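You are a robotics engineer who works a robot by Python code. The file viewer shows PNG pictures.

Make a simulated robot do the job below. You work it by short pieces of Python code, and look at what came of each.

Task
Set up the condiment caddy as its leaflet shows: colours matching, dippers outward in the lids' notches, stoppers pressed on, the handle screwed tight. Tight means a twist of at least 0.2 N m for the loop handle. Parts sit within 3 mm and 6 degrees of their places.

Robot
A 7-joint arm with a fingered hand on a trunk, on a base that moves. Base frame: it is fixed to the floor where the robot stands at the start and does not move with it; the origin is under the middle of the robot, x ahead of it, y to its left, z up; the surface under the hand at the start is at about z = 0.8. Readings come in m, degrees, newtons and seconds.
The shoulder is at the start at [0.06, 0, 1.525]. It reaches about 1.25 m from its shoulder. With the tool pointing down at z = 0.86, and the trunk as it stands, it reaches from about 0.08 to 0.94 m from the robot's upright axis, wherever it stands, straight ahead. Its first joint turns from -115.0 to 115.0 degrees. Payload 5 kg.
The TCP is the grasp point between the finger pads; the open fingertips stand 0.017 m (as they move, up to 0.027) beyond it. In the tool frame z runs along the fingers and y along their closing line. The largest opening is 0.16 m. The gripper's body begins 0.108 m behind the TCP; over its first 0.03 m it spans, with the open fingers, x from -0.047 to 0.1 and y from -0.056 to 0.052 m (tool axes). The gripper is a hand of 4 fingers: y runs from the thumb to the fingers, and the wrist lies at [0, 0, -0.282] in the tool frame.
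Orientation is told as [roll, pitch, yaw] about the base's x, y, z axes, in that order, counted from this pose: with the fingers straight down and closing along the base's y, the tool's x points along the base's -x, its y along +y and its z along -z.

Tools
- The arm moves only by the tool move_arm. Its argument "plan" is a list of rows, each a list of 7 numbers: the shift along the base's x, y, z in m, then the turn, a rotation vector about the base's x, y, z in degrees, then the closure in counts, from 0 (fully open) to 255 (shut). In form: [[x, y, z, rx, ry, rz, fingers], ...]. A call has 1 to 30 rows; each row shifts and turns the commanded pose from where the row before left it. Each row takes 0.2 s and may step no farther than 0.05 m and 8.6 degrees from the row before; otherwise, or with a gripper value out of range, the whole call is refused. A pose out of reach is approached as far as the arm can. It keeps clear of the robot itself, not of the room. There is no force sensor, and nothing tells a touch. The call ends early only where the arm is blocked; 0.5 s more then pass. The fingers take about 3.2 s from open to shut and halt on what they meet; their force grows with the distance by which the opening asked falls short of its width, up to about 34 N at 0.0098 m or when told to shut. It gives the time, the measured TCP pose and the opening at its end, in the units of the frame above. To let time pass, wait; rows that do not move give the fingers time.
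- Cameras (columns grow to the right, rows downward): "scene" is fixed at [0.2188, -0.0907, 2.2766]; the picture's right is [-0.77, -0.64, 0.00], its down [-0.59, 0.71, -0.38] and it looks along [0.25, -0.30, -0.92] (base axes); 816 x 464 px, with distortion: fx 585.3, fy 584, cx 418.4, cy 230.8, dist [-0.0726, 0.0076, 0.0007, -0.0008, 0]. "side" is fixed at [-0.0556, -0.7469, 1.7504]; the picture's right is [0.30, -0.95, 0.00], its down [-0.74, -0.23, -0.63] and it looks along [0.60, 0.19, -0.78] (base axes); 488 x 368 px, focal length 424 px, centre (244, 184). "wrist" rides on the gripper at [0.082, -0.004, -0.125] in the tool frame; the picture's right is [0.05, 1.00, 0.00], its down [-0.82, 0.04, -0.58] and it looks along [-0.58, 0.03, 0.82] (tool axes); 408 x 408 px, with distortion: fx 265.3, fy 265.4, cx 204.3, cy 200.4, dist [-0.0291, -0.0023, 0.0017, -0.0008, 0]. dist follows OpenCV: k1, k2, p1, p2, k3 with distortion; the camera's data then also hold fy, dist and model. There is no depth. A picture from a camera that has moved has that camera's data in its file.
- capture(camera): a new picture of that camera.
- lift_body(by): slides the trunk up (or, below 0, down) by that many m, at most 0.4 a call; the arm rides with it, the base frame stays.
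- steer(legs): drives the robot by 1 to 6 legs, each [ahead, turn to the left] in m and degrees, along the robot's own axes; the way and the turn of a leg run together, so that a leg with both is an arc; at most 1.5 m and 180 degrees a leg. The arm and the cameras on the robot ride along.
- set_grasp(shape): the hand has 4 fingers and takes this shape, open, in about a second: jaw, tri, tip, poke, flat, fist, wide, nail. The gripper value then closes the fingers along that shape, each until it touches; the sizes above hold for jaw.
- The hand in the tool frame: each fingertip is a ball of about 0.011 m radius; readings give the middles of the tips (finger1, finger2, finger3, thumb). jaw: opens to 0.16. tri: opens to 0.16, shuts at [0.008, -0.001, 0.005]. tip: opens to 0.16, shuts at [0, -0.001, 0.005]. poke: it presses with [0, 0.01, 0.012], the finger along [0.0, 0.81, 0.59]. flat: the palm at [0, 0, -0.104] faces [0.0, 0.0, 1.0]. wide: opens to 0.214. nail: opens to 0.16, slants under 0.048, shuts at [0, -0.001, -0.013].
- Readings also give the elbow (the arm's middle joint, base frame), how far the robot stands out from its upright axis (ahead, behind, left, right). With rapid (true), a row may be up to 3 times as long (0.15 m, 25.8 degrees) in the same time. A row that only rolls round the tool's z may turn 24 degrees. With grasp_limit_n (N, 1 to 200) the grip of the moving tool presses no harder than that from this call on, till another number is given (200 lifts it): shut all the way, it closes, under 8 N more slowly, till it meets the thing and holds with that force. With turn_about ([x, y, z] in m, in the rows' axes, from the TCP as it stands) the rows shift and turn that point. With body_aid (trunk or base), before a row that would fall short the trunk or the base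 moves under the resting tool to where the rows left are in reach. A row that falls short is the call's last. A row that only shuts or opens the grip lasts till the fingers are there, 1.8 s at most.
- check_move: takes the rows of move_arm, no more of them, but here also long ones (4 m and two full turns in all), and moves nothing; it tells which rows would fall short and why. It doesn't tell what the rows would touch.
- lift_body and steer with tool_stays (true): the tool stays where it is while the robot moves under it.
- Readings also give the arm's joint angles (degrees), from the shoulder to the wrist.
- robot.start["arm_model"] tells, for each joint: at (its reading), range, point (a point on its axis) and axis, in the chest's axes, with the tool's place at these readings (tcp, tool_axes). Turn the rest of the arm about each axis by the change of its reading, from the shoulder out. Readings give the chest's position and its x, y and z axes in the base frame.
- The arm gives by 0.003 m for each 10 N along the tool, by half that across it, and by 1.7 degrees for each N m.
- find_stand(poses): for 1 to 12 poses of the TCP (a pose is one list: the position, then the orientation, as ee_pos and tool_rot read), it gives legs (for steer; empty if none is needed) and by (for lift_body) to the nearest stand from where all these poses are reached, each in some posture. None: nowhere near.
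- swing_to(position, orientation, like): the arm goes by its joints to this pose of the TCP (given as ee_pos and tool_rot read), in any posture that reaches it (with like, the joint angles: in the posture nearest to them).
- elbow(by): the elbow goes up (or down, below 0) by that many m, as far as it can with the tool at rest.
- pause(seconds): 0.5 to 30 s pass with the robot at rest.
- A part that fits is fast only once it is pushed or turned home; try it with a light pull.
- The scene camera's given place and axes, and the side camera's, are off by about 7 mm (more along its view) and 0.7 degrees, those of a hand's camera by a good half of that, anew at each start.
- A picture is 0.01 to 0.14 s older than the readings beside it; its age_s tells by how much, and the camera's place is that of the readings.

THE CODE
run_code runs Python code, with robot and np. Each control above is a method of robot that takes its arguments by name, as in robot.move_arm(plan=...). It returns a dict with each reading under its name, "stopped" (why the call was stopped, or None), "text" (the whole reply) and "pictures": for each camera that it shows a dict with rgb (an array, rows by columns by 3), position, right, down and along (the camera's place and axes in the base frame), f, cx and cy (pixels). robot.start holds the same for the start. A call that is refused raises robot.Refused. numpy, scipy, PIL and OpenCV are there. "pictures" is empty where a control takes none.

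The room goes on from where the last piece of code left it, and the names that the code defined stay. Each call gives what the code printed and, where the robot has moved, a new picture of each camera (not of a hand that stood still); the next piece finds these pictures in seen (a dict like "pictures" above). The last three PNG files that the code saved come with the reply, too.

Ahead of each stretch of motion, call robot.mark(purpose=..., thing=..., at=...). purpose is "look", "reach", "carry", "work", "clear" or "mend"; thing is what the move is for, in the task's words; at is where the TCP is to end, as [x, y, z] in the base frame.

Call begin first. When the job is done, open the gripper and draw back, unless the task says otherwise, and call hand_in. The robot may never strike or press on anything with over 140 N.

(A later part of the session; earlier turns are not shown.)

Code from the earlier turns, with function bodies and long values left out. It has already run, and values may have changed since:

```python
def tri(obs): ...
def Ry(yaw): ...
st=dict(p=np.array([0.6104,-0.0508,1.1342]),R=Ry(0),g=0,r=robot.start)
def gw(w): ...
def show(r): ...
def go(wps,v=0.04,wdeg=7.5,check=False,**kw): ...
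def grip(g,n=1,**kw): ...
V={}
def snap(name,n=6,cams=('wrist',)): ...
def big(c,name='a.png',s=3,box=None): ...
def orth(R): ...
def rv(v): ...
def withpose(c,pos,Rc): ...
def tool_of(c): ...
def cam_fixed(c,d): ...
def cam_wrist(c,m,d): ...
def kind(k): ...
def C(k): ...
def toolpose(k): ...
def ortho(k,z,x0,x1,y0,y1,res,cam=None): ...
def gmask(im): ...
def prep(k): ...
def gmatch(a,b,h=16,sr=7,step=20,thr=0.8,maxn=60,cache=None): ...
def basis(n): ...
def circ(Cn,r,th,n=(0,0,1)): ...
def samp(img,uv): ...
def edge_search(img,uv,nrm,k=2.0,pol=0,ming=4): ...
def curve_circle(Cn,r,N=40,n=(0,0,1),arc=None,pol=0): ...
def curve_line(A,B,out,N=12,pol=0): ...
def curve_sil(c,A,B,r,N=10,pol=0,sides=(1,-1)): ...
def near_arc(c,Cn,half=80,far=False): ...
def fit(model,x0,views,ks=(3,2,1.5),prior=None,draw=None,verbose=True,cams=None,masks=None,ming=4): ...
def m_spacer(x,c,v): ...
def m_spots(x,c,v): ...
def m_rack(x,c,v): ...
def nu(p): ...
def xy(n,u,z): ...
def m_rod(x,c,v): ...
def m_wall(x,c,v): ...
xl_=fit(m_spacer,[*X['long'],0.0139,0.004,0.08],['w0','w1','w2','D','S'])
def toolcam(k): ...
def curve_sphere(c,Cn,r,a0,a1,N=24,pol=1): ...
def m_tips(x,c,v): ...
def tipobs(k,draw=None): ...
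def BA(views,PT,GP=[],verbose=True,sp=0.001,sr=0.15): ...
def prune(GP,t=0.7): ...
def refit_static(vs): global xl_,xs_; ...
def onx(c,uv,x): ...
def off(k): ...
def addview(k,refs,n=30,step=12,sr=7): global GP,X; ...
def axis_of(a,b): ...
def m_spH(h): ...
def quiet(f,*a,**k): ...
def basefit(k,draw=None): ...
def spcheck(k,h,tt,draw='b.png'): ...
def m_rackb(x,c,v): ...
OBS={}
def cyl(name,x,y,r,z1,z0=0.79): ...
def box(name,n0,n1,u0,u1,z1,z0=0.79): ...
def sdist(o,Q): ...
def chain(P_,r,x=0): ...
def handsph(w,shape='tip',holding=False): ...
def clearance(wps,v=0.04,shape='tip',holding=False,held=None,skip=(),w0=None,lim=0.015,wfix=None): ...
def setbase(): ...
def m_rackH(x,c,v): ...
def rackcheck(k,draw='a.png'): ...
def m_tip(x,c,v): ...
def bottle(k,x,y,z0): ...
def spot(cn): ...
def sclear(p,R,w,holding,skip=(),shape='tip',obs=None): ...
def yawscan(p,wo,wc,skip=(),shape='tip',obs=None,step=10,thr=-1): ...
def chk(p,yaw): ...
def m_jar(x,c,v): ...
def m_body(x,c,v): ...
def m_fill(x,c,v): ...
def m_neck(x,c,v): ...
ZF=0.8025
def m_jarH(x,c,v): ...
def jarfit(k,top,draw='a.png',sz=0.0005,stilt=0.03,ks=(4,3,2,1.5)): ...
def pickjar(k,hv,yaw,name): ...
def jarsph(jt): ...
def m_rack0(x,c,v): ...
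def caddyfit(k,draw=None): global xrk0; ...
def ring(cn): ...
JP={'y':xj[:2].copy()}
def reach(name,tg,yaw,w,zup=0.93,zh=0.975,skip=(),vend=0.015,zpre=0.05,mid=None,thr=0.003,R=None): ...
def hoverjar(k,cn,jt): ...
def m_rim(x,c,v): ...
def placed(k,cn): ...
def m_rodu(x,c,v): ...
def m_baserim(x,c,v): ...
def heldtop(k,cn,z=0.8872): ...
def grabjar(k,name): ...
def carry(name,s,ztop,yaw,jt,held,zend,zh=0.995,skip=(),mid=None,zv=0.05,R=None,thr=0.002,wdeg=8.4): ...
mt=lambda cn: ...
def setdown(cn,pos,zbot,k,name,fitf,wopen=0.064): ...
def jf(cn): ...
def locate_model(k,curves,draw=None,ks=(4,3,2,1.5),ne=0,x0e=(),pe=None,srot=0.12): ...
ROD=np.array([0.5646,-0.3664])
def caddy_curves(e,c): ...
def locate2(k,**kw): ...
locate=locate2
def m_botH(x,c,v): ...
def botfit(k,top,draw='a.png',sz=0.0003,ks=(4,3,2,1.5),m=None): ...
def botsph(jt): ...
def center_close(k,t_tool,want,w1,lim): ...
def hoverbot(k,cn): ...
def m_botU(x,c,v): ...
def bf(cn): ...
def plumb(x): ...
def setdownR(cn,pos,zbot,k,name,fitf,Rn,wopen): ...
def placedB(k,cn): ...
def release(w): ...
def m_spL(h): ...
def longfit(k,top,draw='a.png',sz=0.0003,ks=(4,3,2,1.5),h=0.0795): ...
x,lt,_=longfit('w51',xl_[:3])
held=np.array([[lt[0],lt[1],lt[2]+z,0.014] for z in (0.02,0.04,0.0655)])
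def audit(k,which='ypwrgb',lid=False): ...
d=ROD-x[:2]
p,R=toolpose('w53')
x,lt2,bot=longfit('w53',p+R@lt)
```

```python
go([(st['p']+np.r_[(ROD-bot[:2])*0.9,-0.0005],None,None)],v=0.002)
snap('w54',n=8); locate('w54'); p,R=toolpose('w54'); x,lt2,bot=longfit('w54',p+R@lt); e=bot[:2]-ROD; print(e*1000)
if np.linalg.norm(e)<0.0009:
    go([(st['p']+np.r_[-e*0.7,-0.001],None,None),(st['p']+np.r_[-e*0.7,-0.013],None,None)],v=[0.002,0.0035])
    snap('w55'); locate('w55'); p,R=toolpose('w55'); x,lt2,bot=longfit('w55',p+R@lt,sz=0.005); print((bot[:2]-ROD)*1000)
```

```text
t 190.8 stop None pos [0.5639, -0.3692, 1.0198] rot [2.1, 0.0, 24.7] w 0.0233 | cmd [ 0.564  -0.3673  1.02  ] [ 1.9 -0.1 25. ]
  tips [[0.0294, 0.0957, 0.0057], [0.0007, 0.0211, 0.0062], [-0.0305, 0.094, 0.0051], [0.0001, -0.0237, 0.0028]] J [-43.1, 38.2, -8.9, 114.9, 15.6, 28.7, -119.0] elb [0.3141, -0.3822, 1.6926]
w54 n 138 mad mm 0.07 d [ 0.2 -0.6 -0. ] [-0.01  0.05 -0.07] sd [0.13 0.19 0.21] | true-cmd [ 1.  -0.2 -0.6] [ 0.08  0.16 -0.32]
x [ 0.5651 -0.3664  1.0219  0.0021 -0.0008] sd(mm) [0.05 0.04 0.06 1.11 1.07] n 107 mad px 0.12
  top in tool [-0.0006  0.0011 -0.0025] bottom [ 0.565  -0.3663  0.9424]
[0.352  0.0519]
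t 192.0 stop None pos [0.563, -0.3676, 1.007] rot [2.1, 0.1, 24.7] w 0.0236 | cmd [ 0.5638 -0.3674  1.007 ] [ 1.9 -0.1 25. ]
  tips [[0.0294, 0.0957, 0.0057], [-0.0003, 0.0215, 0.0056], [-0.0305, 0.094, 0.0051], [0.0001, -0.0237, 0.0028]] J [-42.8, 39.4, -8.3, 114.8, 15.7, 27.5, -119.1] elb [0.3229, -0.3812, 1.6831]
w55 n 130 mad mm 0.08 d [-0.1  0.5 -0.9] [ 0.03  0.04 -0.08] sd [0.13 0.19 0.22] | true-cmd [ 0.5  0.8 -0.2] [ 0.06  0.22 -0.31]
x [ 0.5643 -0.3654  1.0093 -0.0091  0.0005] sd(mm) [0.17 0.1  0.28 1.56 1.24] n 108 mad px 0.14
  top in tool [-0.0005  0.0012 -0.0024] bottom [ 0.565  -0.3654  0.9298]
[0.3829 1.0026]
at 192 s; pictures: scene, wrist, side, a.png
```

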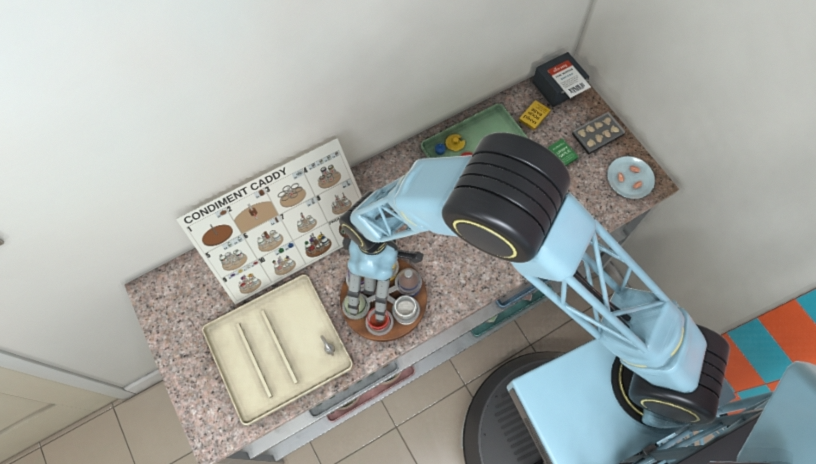

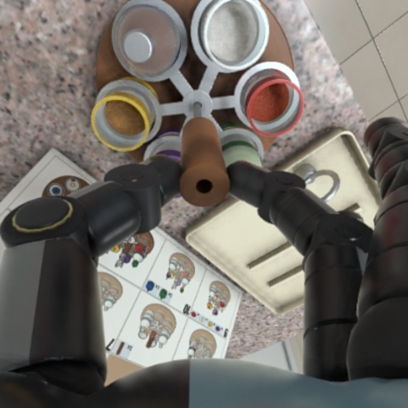

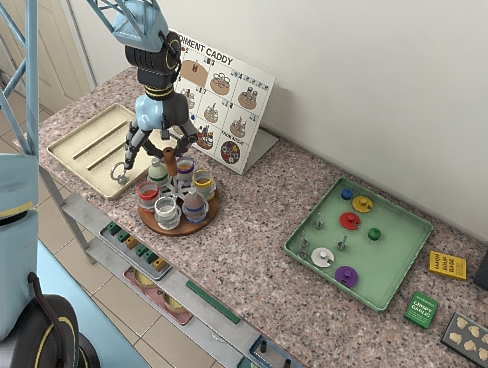

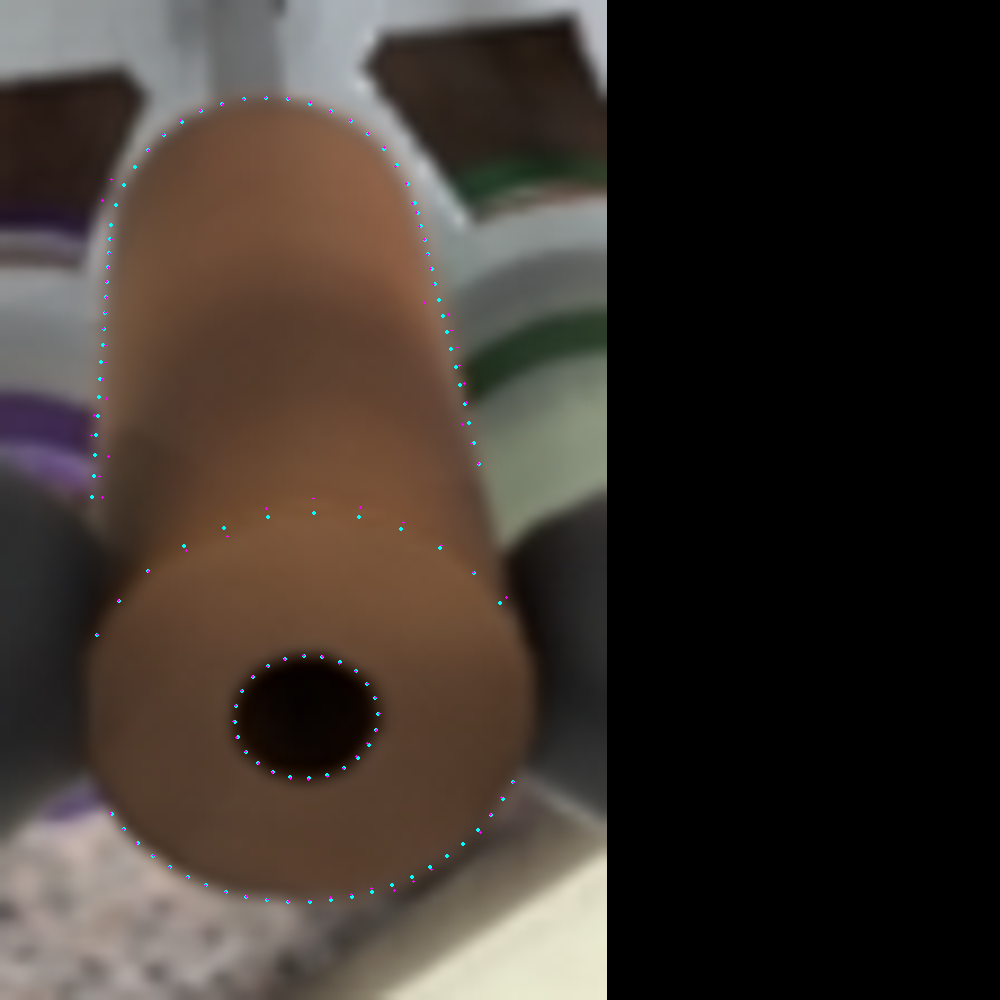

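```python
p0=st['p'].copy()
wp=[(p0+[0,-0.0008,-0.01],None,None),(p0+[0,-0.0008,-0.072],None,None),(p0+[0,-0.0008,-0.080],None,None)]
clearance(wp,[0.008,0.013,0.004],holding=True,skip=['rod'])
go(wp,v=[0.008,0.013,0.004])
snap('w56'); locate('w56'); p,R=toolpose('w56'); x,lt2,bot=longfit('w56',p+R@lt,sz=0.005)
if abs(bot[2]-0.8494)<0.002:
    robot.mark(purpose='clear',thing='long spacer',at=[0.564,-0.367,0.985])
    release(0.042)
    snap('w57',n=8); locate('w57'); big(V['w57'],'b.png')
    def m_top(x,c,v): return m_spL(0.0795)([*x,0,0],c,v)
    xlt=fit(m_top,[*ROD,0.929],['w57'],ks=(3,2,1.5),ming=2,draw='a.png'); caddyfit('w57')
```

```text
rows 10 clear: {}
t 194.3 stop None pos [0.5641, -0.3683, 0.9281] rot [2.1, 0.0, 24.7] w 0.0232 | cmd [ 0.5638 -0.3682  0.927 ] [ 1.9 -0.1 25. ]
  tips [[0.0294, 0.0957, 0.0057], [0.0, 0.0208, 0.0058], [-0.0305, 0.094, 0.0051], [0.0003, -0.023, 0.0043]] J [-40.5, 47.6, -5.6, 113.3, 17.4, 20.6, -121.1] elb [0.3727, -0.3824, 1.6304]
w56 n 19 mad mm 0.07 d [ 0.   0.2 -0.1] [ 0.02 -0.04 -0.07] sd [0.27 0.42 0.63] | true-cmd [0.4 1.  0.2] [ 0.04  0.07 -0.32]
w56 model d [0.3 0.3 0.3] [-0.11  0.1  -0.1 ] | true-cmd [0.7 1.1 0.5] [0.0674]
x [ 0.5639 -0.3662  0.9314 -0.0019  0.0024] sd(mm) [0.2  0.14 0.32 2.08 1.64] n 95 mad px 0.28
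  top in tool [ 0.0002  0.0012 -0.0038] bottom [ 0.564  -0.3664  0.8519]
at 194 s; pictures: scene, wrist, side, a.png
```

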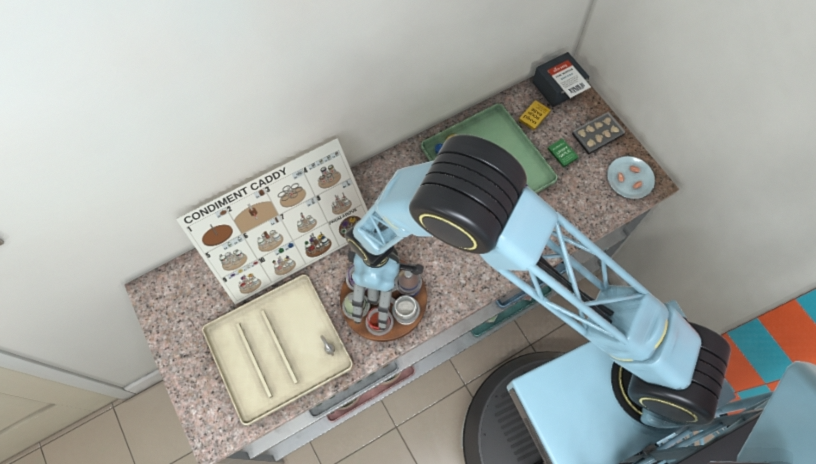

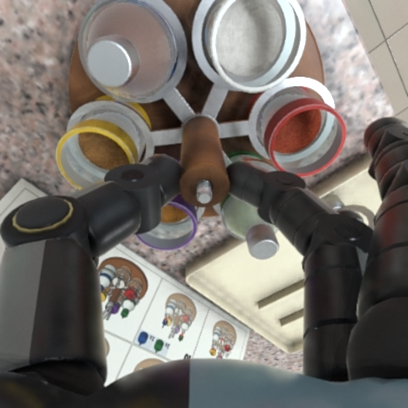

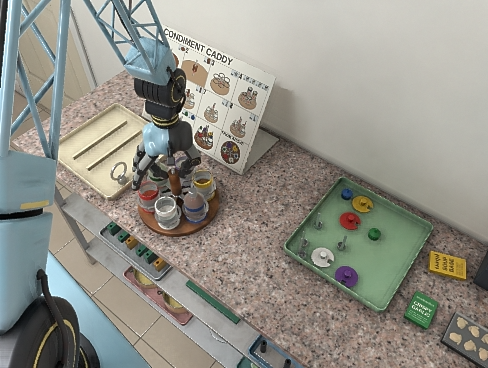

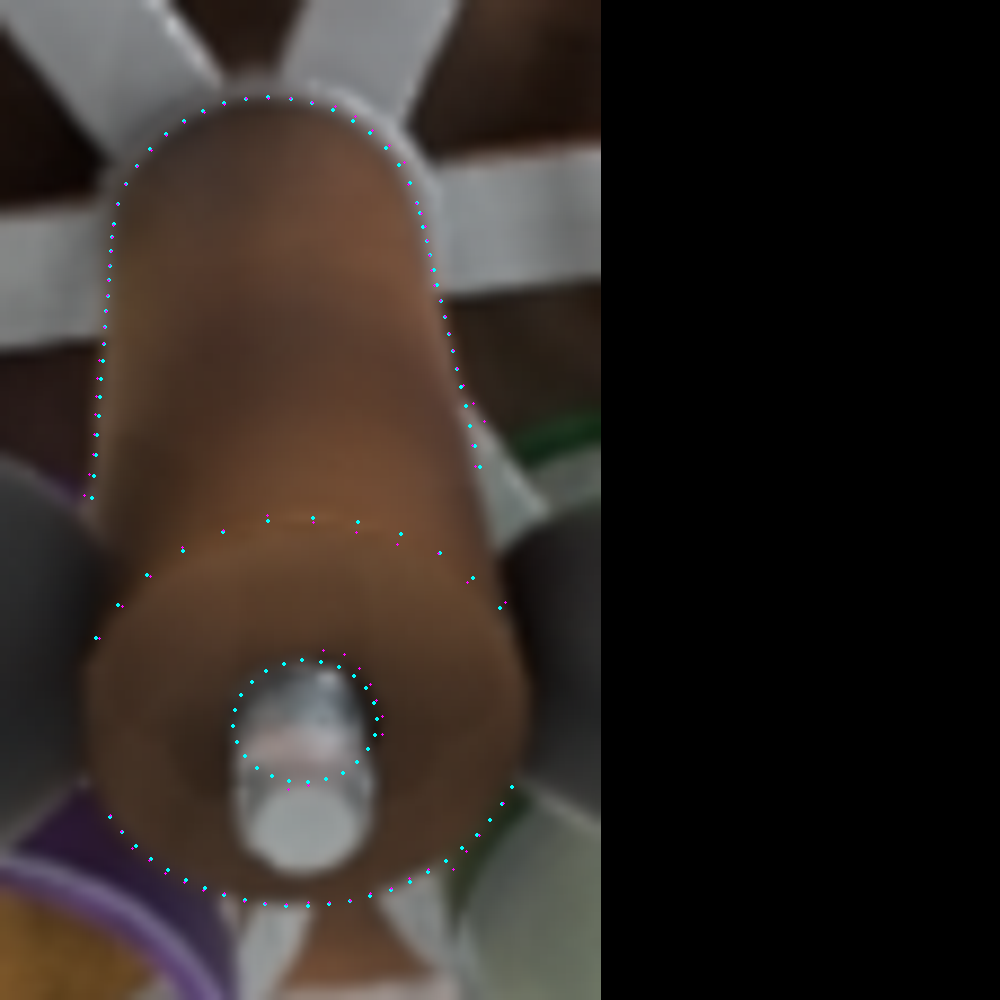

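```python
go([(st['p']+[0,-0.0003,-0.0012],None,None)])
robot.mark(purpose='clear',thing='long spacer',at=[0.564,-0.367,0.985])
release(0.042)
snap('w57',n=8); locate('w57')
def m_top(x,c,v): L=m_spL(0.0795)([*x,0,0],c,v); return L[:1]+L[2:]
xlt=fit(m_top,[*ROD,0.929],['w57'],ks=(3,2,1.5),ming=2,draw='b.png'); caddyfit('w57')
def torus_sil(c,Cn,Rr,r,ea,eb,N=48,inner=True,pol=0):
    th=np.linspace(0,2*np.pi,N,endpoint=False); out=[]
    def pts(th,s):
        rad=np.outer(np.cos(th),ea)+np.outer(np.sin(th),eb); tg=-np.outer(np.sin(th),ea)+np.outer(np.cos(th),eb); Q=Cn+Rr*rad
        vv=c['position']-Q; o=np.cross(tg,vv); o/=np.linalg.norm(o,axis=1,keepdims=True); o*=np.sign((o*rad).sum(1))[:,None]*s
        return Q+r*o,o,tg
    for s in ((1,-1) if inner else (1,)):
        A,o,tg=pts(th,s); out.append((A,A+tg*1e-5,A+o*1e-4,pol))
    return out
def m_handle(x,c,v):
    ea=np.array([np.cos(x[3]),np.sin(x[3]),0]); b0=np.r_[x[:2],ZF]
    return torus_sil(c,np.array(x[:3]),x[4],x[5],ea,np.array([0,0,1.]))+[curve_circle(b0,x[6],14,arc=near_arc(c,b0,80))]+curve_sil(c,b0+[0,0,0.002],b0+[0,0,0.012],x[6],5)
h0=tri([(C('w37'),(88+225/4.386,219+297/4.386)),(C('w40'),(10+248/4.31,-9+265/4.31)),(C('w0'),(81+210/7.143,21+260/7.143))])[0]; print(h0)
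xh_=fit(m_handle,[*h0,np.radians(-22),0.026,0.004,0.013],['w37','w35','w40','w42','w52','w50'],ks=(5,3,2,1.5),ming=2,draw='a.png')
```

```text
t 194.7 stop None pos [0.5646, -0.3677, 0.9268] rot [2.1, 0.0, 24.7] w 0.0232 | cmd [ 0.5638 -0.3685  0.9258] [ 1.9 -0.1 25. ]
  tips [[0.0294, 0.0957, 0.0057], [0.0, 0.0208, 0.0058], [-0.0305, 0.094, 0.0051], [0.0003, -0.023, 0.0043]] J [-40.4, 47.6, -5.5, 113.3, 17.4, 20.5, -121.1] elb [0.3746, -0.3833, 1.6265]
t 195.6 stop None pos [0.5643, -0.3679, 0.9266] rot [2.1, 0.0, 24.7] w 0.0244 | cmd [ 0.5638 -0.3685  0.9258] [ 1.9 -0.1 25. ]
  tips [[0.0298, 0.101, 0.0019], [-0.0005, 0.0222, 0.0061], [-0.0298, 0.0998, 0.0022], [0.0003, -0.023, 0.0043]] J [-40.4, 47.6, -5.5, 113.4, 17.4, 20.5, -121.1] elb [0.3746, -0.3833, 1.6265]
t 197.3 stop None pos [0.564, -0.3703, 0.9277] rot [2.1, 0.0, 24.7] w 0.0423 | cmd [ 0.5638 -0.3685  0.9258] [ 1.9 -0.1 25. ]
  tips [[0.0302, 0.1233, -0.0122], [-0.0005, 0.0303, 0.0064], [-0.0302, 0.1228, -0.0135], [0.0001, -0.0342, 0.0042]] J [-40.3, 47.6, -5.5, 113.4, 17.4, 20.4, -121.1] elb [0.375, -0.3811, 1.6283]
w57 n 25 mad mm 0.06 d [ 1.2  0.2 -0.2] [-0.   -0.05 -0.1 ] sd [0.23 0.37 0.62] | true-cmd [-0.4  0.1  0.3] [ 0.06  0.14 -0.33]
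x [ 0.564  -0.3668  0.9294] sd(mm) [0.12 0.08 0.22] n 82 mad px 0.23
x [ 0.5647 -0.3658  0.0681] sd(mm) [0.04 0.04 0.55] n 145 mad px 0.19
[ 0.5863 -0.1796  0.8499]
x [ 0.5863 -0.1802  0.8486 -0.3182  0.0257  0.0038  0.013 ] sd(mm) [0.02 0.03 0.06 1.14 0.03 0.01 0.04] n 596 mad px 0.25
at 197 s; pictures: scene, wrist, side, b.png, a.png
```

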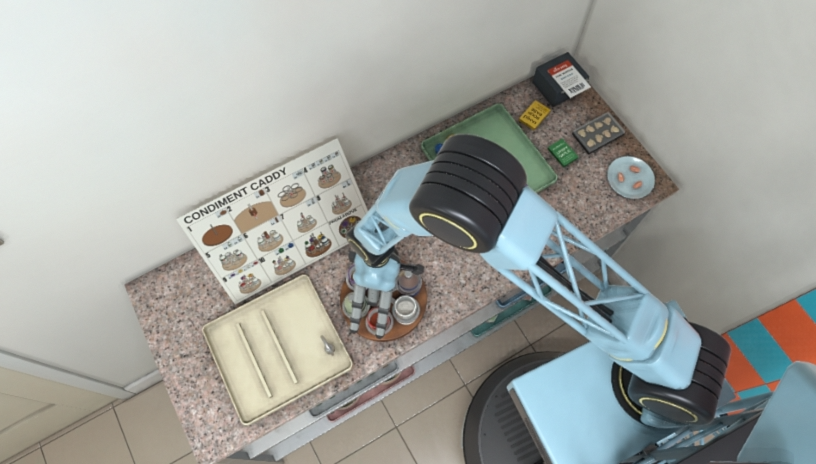

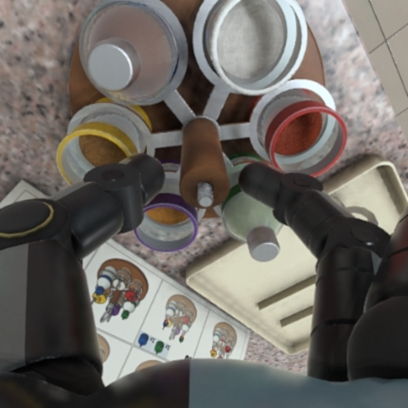

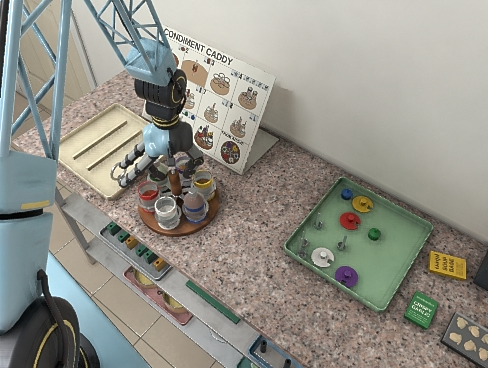

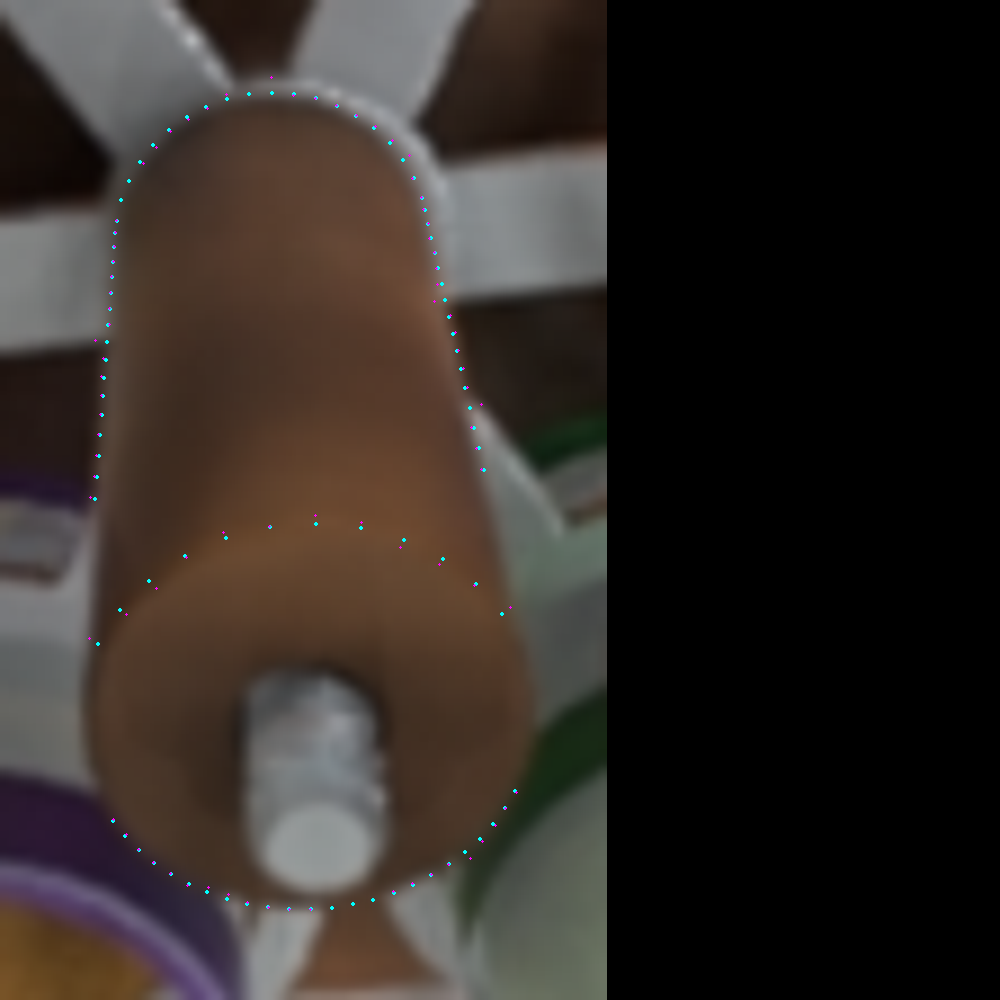

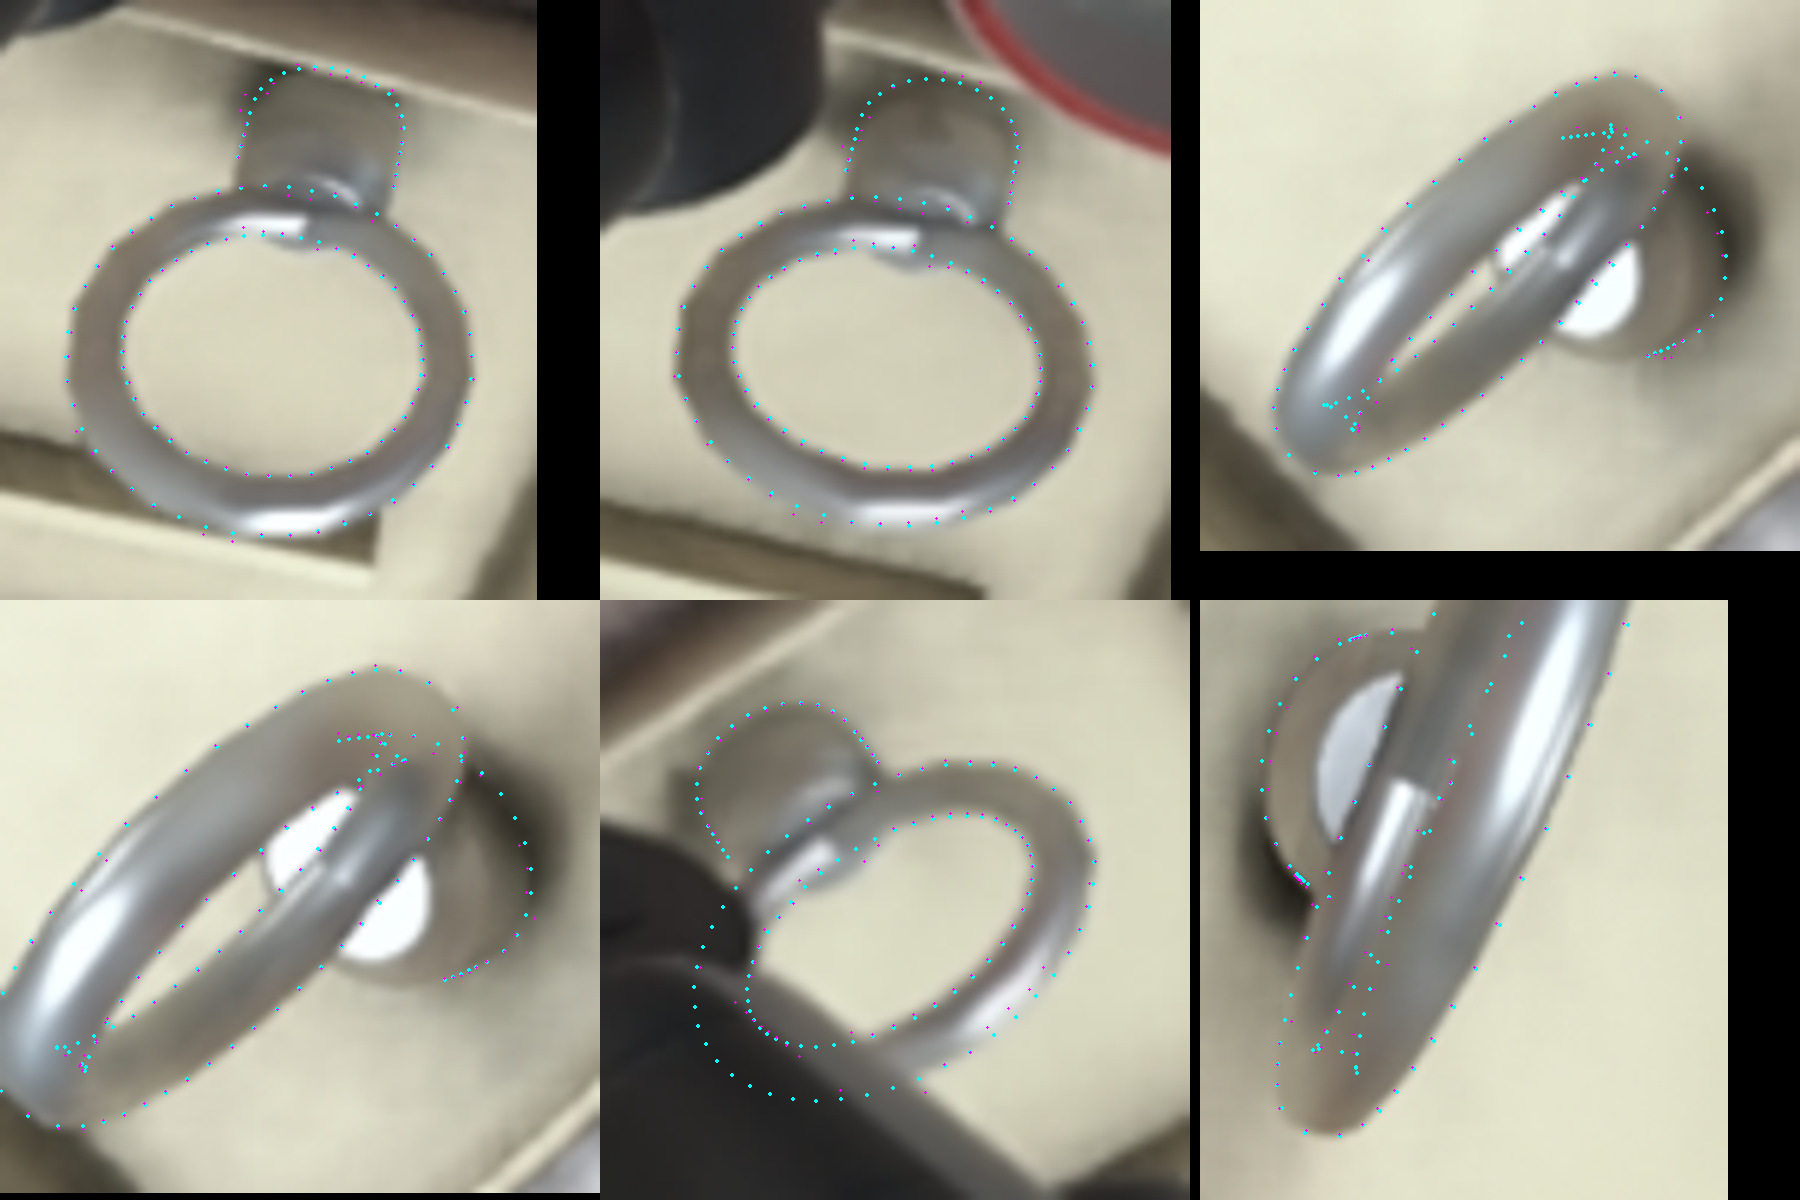

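```python
cyl('long',*ROD,0.014,0.9294); OBS.pop('handle',None)
HZ=xh_[2]-ZF
def m_handH(x,c,v):
    n=axis_of(x[4],x[5]); a_,b_,_=basis(n); ea=a_*np.cos(x[3])+b_*np.sin(x[3]); Cn=np.array(x[:3]); b0=Cn-n*HZ
    return torus_sil(c,Cn,0.0257,0.0038,ea,n)+[curve_circle(b0,0.013,14,n=n,arc=near_arc(c,b0,80))]+curve_sil(c,b0+n*0.002,b0+n*0.010,0.013,5)
def handfit(k,Cn,ang,draw='a.png',sz=0.002,ks=(4,3,2,1.5),t0=(0,0)):
    x=fit(m_handH,[*Cn,ang,*t0],[k],ks=ks,draw=draw,ming=2,prior=lambda x:[(x[2]-Cn[2])/sz*5,x[4]/0.05,x[5]/0.05]); p,R=toolpose(k)
    bot=x[:3]-axis_of(x[4],x[5])*HZ; ty=np.degrees(np.arctan2(R[1,1],R[0,1]))
    print('  centre in tool',R.T@(x[:3]-p),'bottom',bot,'angle',np.degrees(x[3]).round(2),'rel',((np.degrees(x[3])-ty+90)%180-90).round(2)); return x,R.T@(x[:3]-p),bot
yh=np.degrees(xh_[3])+90
if reach('loop handle',np.r_[xh_[:2],xh_[2]+0.005],yh,0.074,zup=0.968,zh=0.98,zpre=0.055,skip=['long']):
    snap('w58',n=8); locate('w58'); x,ht,_=handfit('w58',xh_[:3],xh_[3],sz=0.0005); big(V['w58'],'b.png')
```

```text
rows 18 clear: {}
t 201.3 stop None pos [0.5858, -0.1798, 0.8546] rot [-0.1, 0.2, 71.7] w 0.0727 | cmd [ 0.5863 -0.1802  0.8536] [ 0.   0.  71.8]
  tips [[0.0297, 0.1244, -0.0144], [0.0001, 0.0465, 0.0062], [-0.0295, 0.1216, -0.0123], [0.0005, -0.0491, 0.0041]] J [-52.8, 59.1, -0.3, 98.4, 0.5, 22.5, -136.0] elb [0.3918, -0.2708, 1.5447]
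w58 n 5 mad mm 0.16 d [0.3 0.1 0.2] [-0.02  0.02 -0.03] sd [0.76 0.88 0.72] | true-cmd [ 0.3 -0.  -1. ] [-0.02 -0.05 -0.22]
x [ 0.586  -0.1809  0.8485 -0.3156 -0.001  -0.0123] sd(mm) [0.05 0.06 0.09 2.12 2.73 1.82] n 115 mad px 0.27
  centre in tool [0.0008 0.0003 0.0041] bottom [ 0.5861 -0.1803  0.8024] angle -18.08 rel 0.37
at 201 s; pictures: scene, wrist, side, a.png, b.png
```

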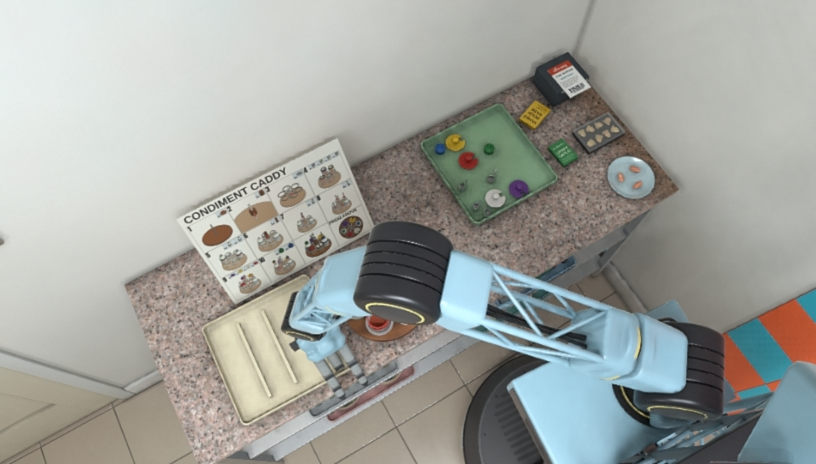

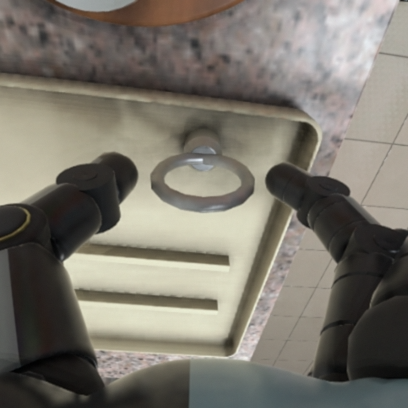

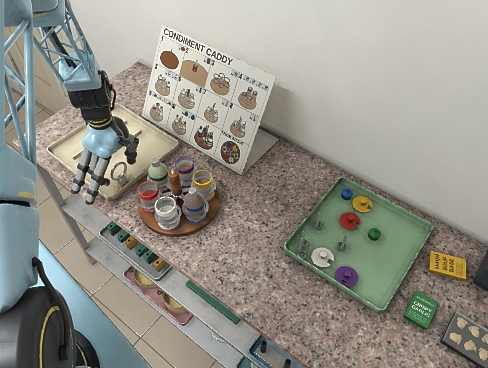

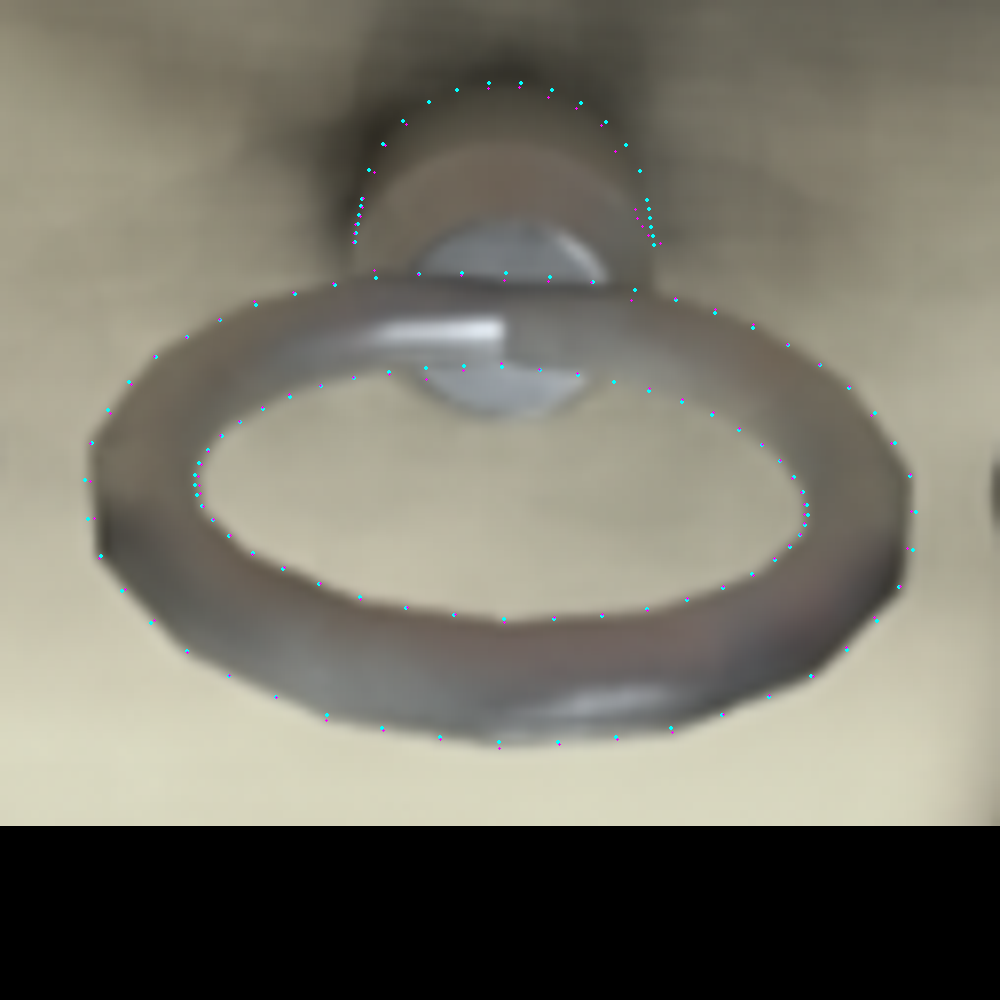

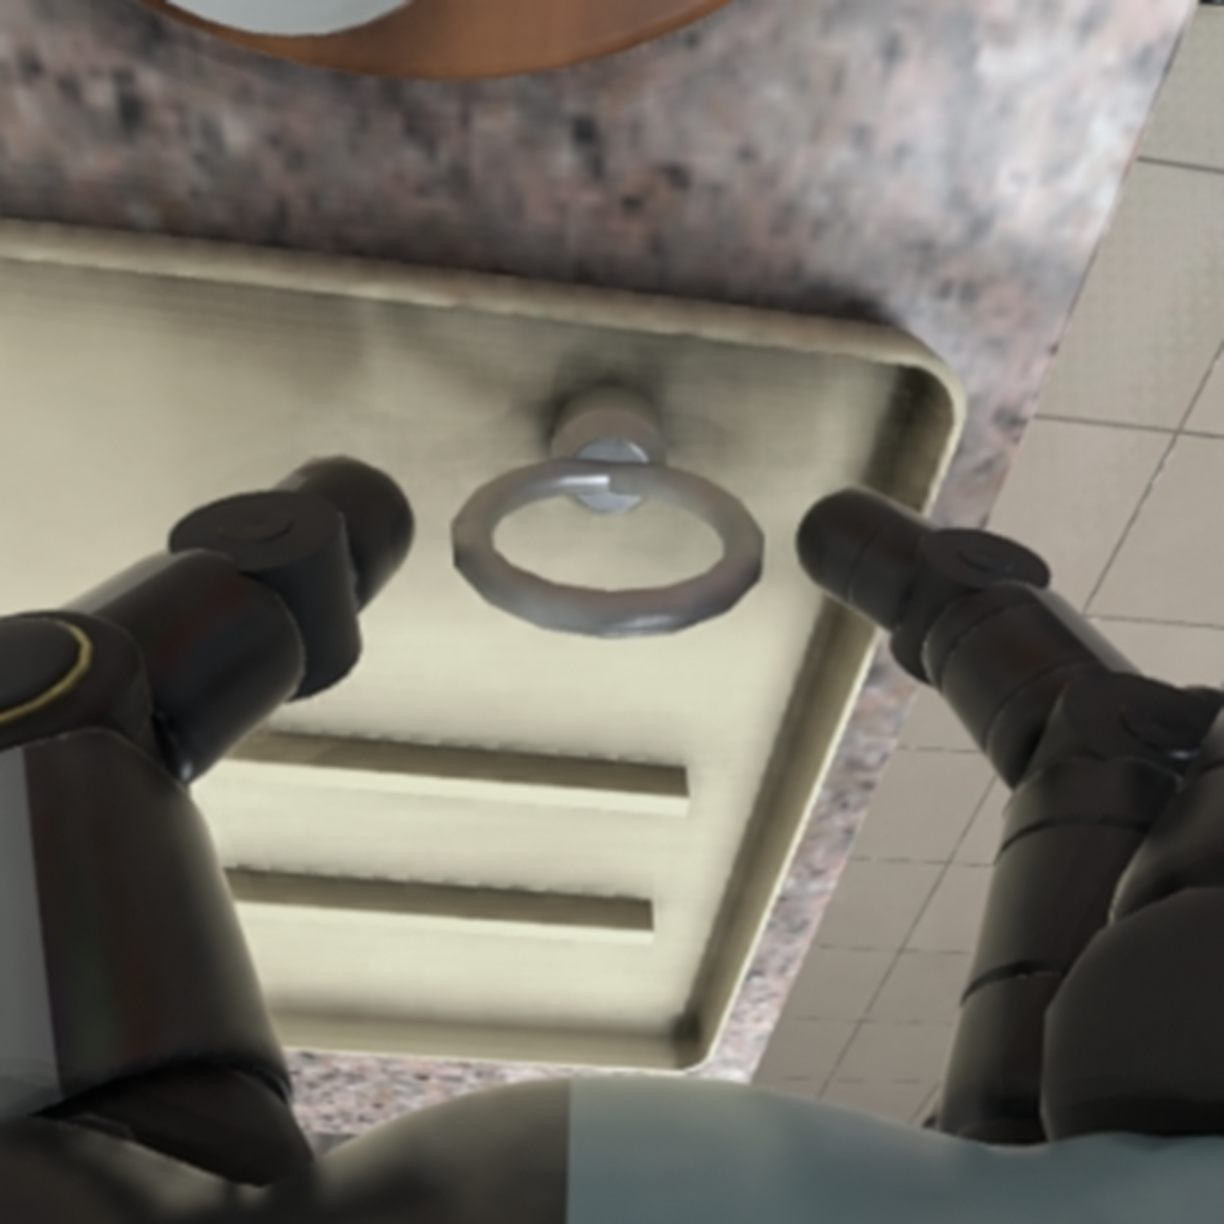

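```python
grip(255,grasp_limit_n=16)
snap('w59',n=8); locate('w59'); x,ht,_=handfit('w59',xh_[:3],xh_[3],sz=0.0005)
held=np.array([[ht[0],ht[1],ht[2]+z,0.013] for z in (0.02,0.033)])
if abs(ht[0])<0.002 and carry('loop handle',ROD,0.946+HZ,75,ht,held,0.98,zh=1.012,zv=0.02,skip=['rod','long']):
    snap('w60',n=8,cams=('wrist','side')); locate('w60'); p,R=toolpose('w60'); x,ht2,bot=handfit('w60',p+R@ht,np.radians(-15),sz=0.0005); big(V['w60'],'b.png'); print((bot[:2]-ROD)*1000)
```

```text
t 203.0 stop None pos [0.5859, -0.1798, 0.8545] rot [-0.1, 0.2, 71.7] w 0.0547 | cmd [ 0.5863 -0.1802  0.8536] [ 0.   0.  71.8]
  tips [[0.0306, 0.1103, -0.0036], [-0.0002, 0.0374, 0.006], [-0.0308, 0.1064, -0.0007], [-0.0003, -0.0407, 0.0033]] J [-52.8, 59.1, -0.3, 98.4, 0.5, 22.5, -136.0] elb [0.3918, -0.276, 1.5413]
w59 n 4 mad mm 0.15 d [ 0.3 -0.   0.2] [-0.02 -0.01 -0.03] sd [0.76 0.89 0.73] | true-cmd [ 0.5 -0.  -1.1] [-0.01 -0.1  -0.23]
x [ 0.5866 -0.181   0.8485 -0.3134  0.0171 -0.0154] sd(mm) [0.04 0.06 0.09 2.16 2.23 1.73] n 116 mad px 0.26
  centre in tool [ 0.0008 -0.0001  0.004 ] bottom [ 0.5858 -0.1803  0.8025] angle -17.95 rel 0.51
rows 12 clear: {}
t 205.9 stop None pos [0.565, -0.364, 0.9989] rot [-0.1, 0.1, 74.9] w 0.0543 | cmd [ 0.5647 -0.3656  0.9961] [ 0.  0. 75.]
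  tips [[0.0302, 0.0938, 0.0038], [-0.0002, 0.0374, 0.006], [-0.0301, 0.1082, -0.002], [-0.0003, -0.0407, 0.0033]] J [-36.7, 40.0, 0.7, 114.9, -1.2, 25.0, -153.2] elb [0.333, -0.4119, 1.6776]
w60 n 105 mad mm 0.09 d [1.2 0.7 0. ] [-0.01  0.03 -0.09] sd [0.2  0.14 0.36] | true-cmd [0.8 2.3 1.3] [-0.08  0.07 -0.18]
x [ 0.5655 -0.3641  0.9934 -0.2558  0.0171 -0.0148] sd(mm) [0.04 0.06 0.09 2.45 1.95 1.54] n 111 mad px 0.22
  centre in tool [ 0.0007 -0.0001  0.004 ] bottom [ 0.5647 -0.3634  0.9474] angle -14.65 rel 0.52
[0.0741 2.9749]
at 206 s; pictures: scene, wrist, side, a.png, b.png
```

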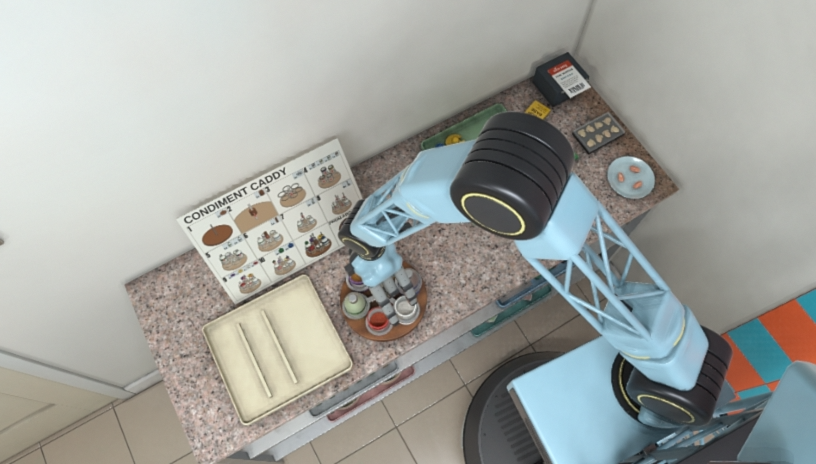

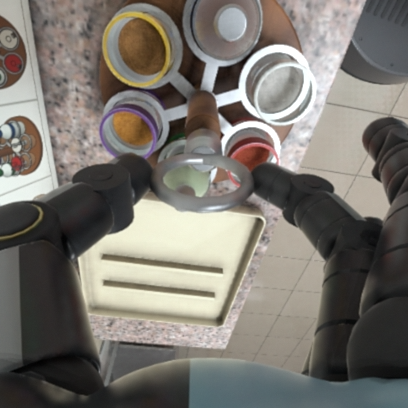

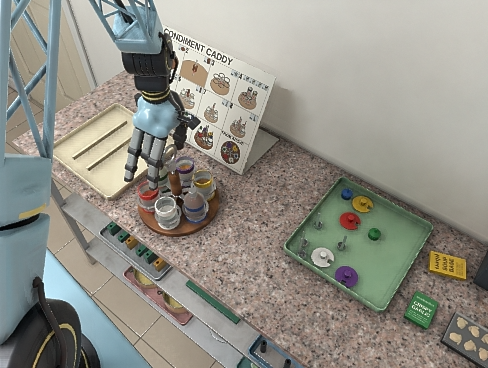

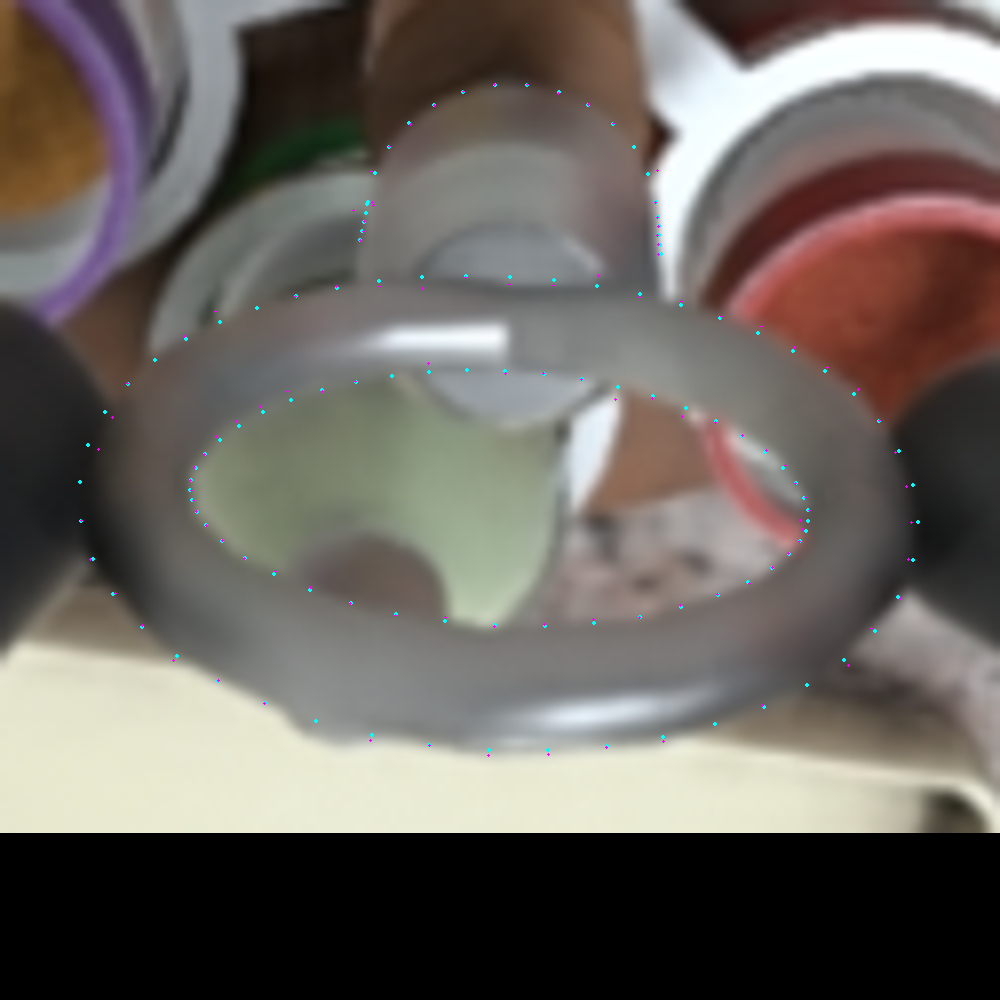

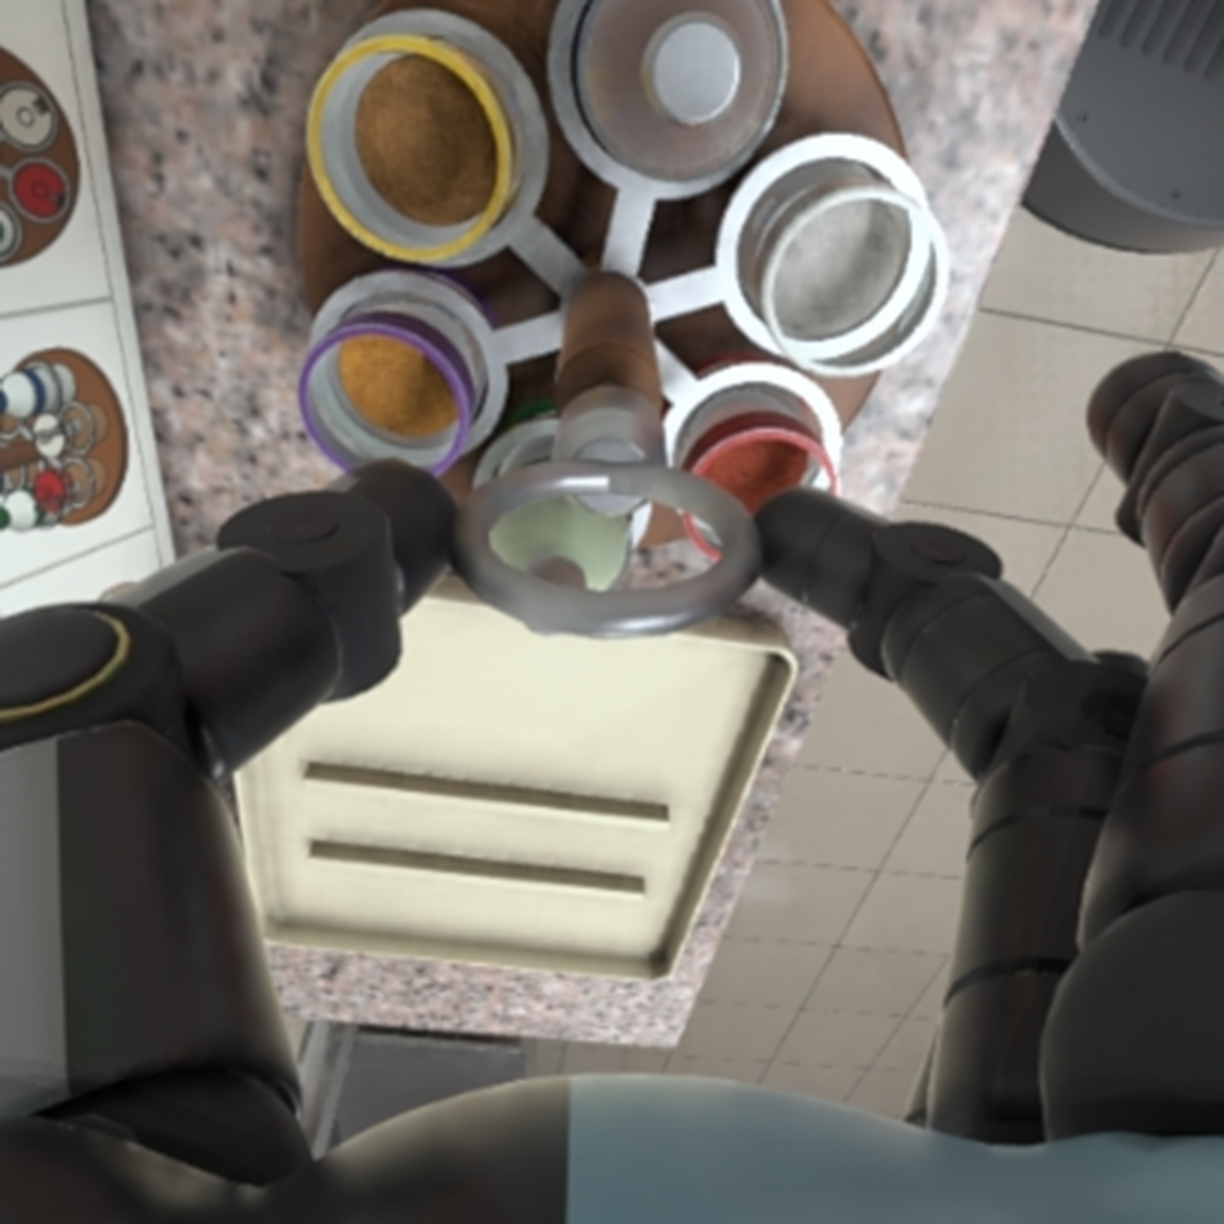

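```python
tl=np.array([0.017,-0.004]); Rn=rv(np.array([tl[1],-tl[0],0]))@st['R']
cen=bot[:2]+tl*HZ
go([(st['p']+np.r_[(ROD-cen)*0.95,-0.004],Rn,None)],v=0.002,wdeg=0.5)
def hcheck(k,yaw,sz=0.0005,n=8):
    snap(k,n=n); locate(k); p,R=toolpose(k); x,h2,bot=handfit(k,p+R@ht,np.radians(yaw-89.5),sz=sz); print('  nut-rod',((bot[:2]-ROD)*1000).round(2),'gap to spacer',((bot[2]-0.9294)*1000).round(1)); return x,h2,bot
x,h2,bot=hcheck('w61',75)
```

```text
t 207.0 stop None pos [0.5633, -0.3674, 0.9935] rot [-0.9, 0.0, 74.9] w 0.0543 | cmd [ 0.5639 -0.3683  0.9921] [-1. -0. 75.]
  tips [[0.0302, 0.0938, 0.0038], [-0.0002, 0.0374, 0.006], [-0.0301, 0.1082, -0.002], [-0.0003, -0.0407, 0.0033]] J [-36.7, 40.1, 0.5, 115.6, -1.6, 23.5, -153.1] elb [0.334, -0.4107, 1.6788]
w61 n 96 mad mm 0.08 d [ 1.2  0.9 -0.2] [-0.03 -0.13 -0.12] sd [0.21 0.14 0.36] | true-cmd [0.5 1.9 0.9] [ 0.01  0.19 -0.16]
x [ 0.5644 -0.3671  0.9889 -0.2531  0.003  -0.0115] sd(mm) [0.05 0.07 0.09 2.49 2.1  1.6 ] n 108 mad px 0.24
  centre in tool [ 0.0007 -0.0001  0.004 ] bottom [ 0.5642 -0.3666  0.9428] angle -14.5 rel 0.65
  nut-rod [-0.36 -0.16] gap to spacer 13.4
at 207 s; pictures: scene, wrist, side, a.png
```

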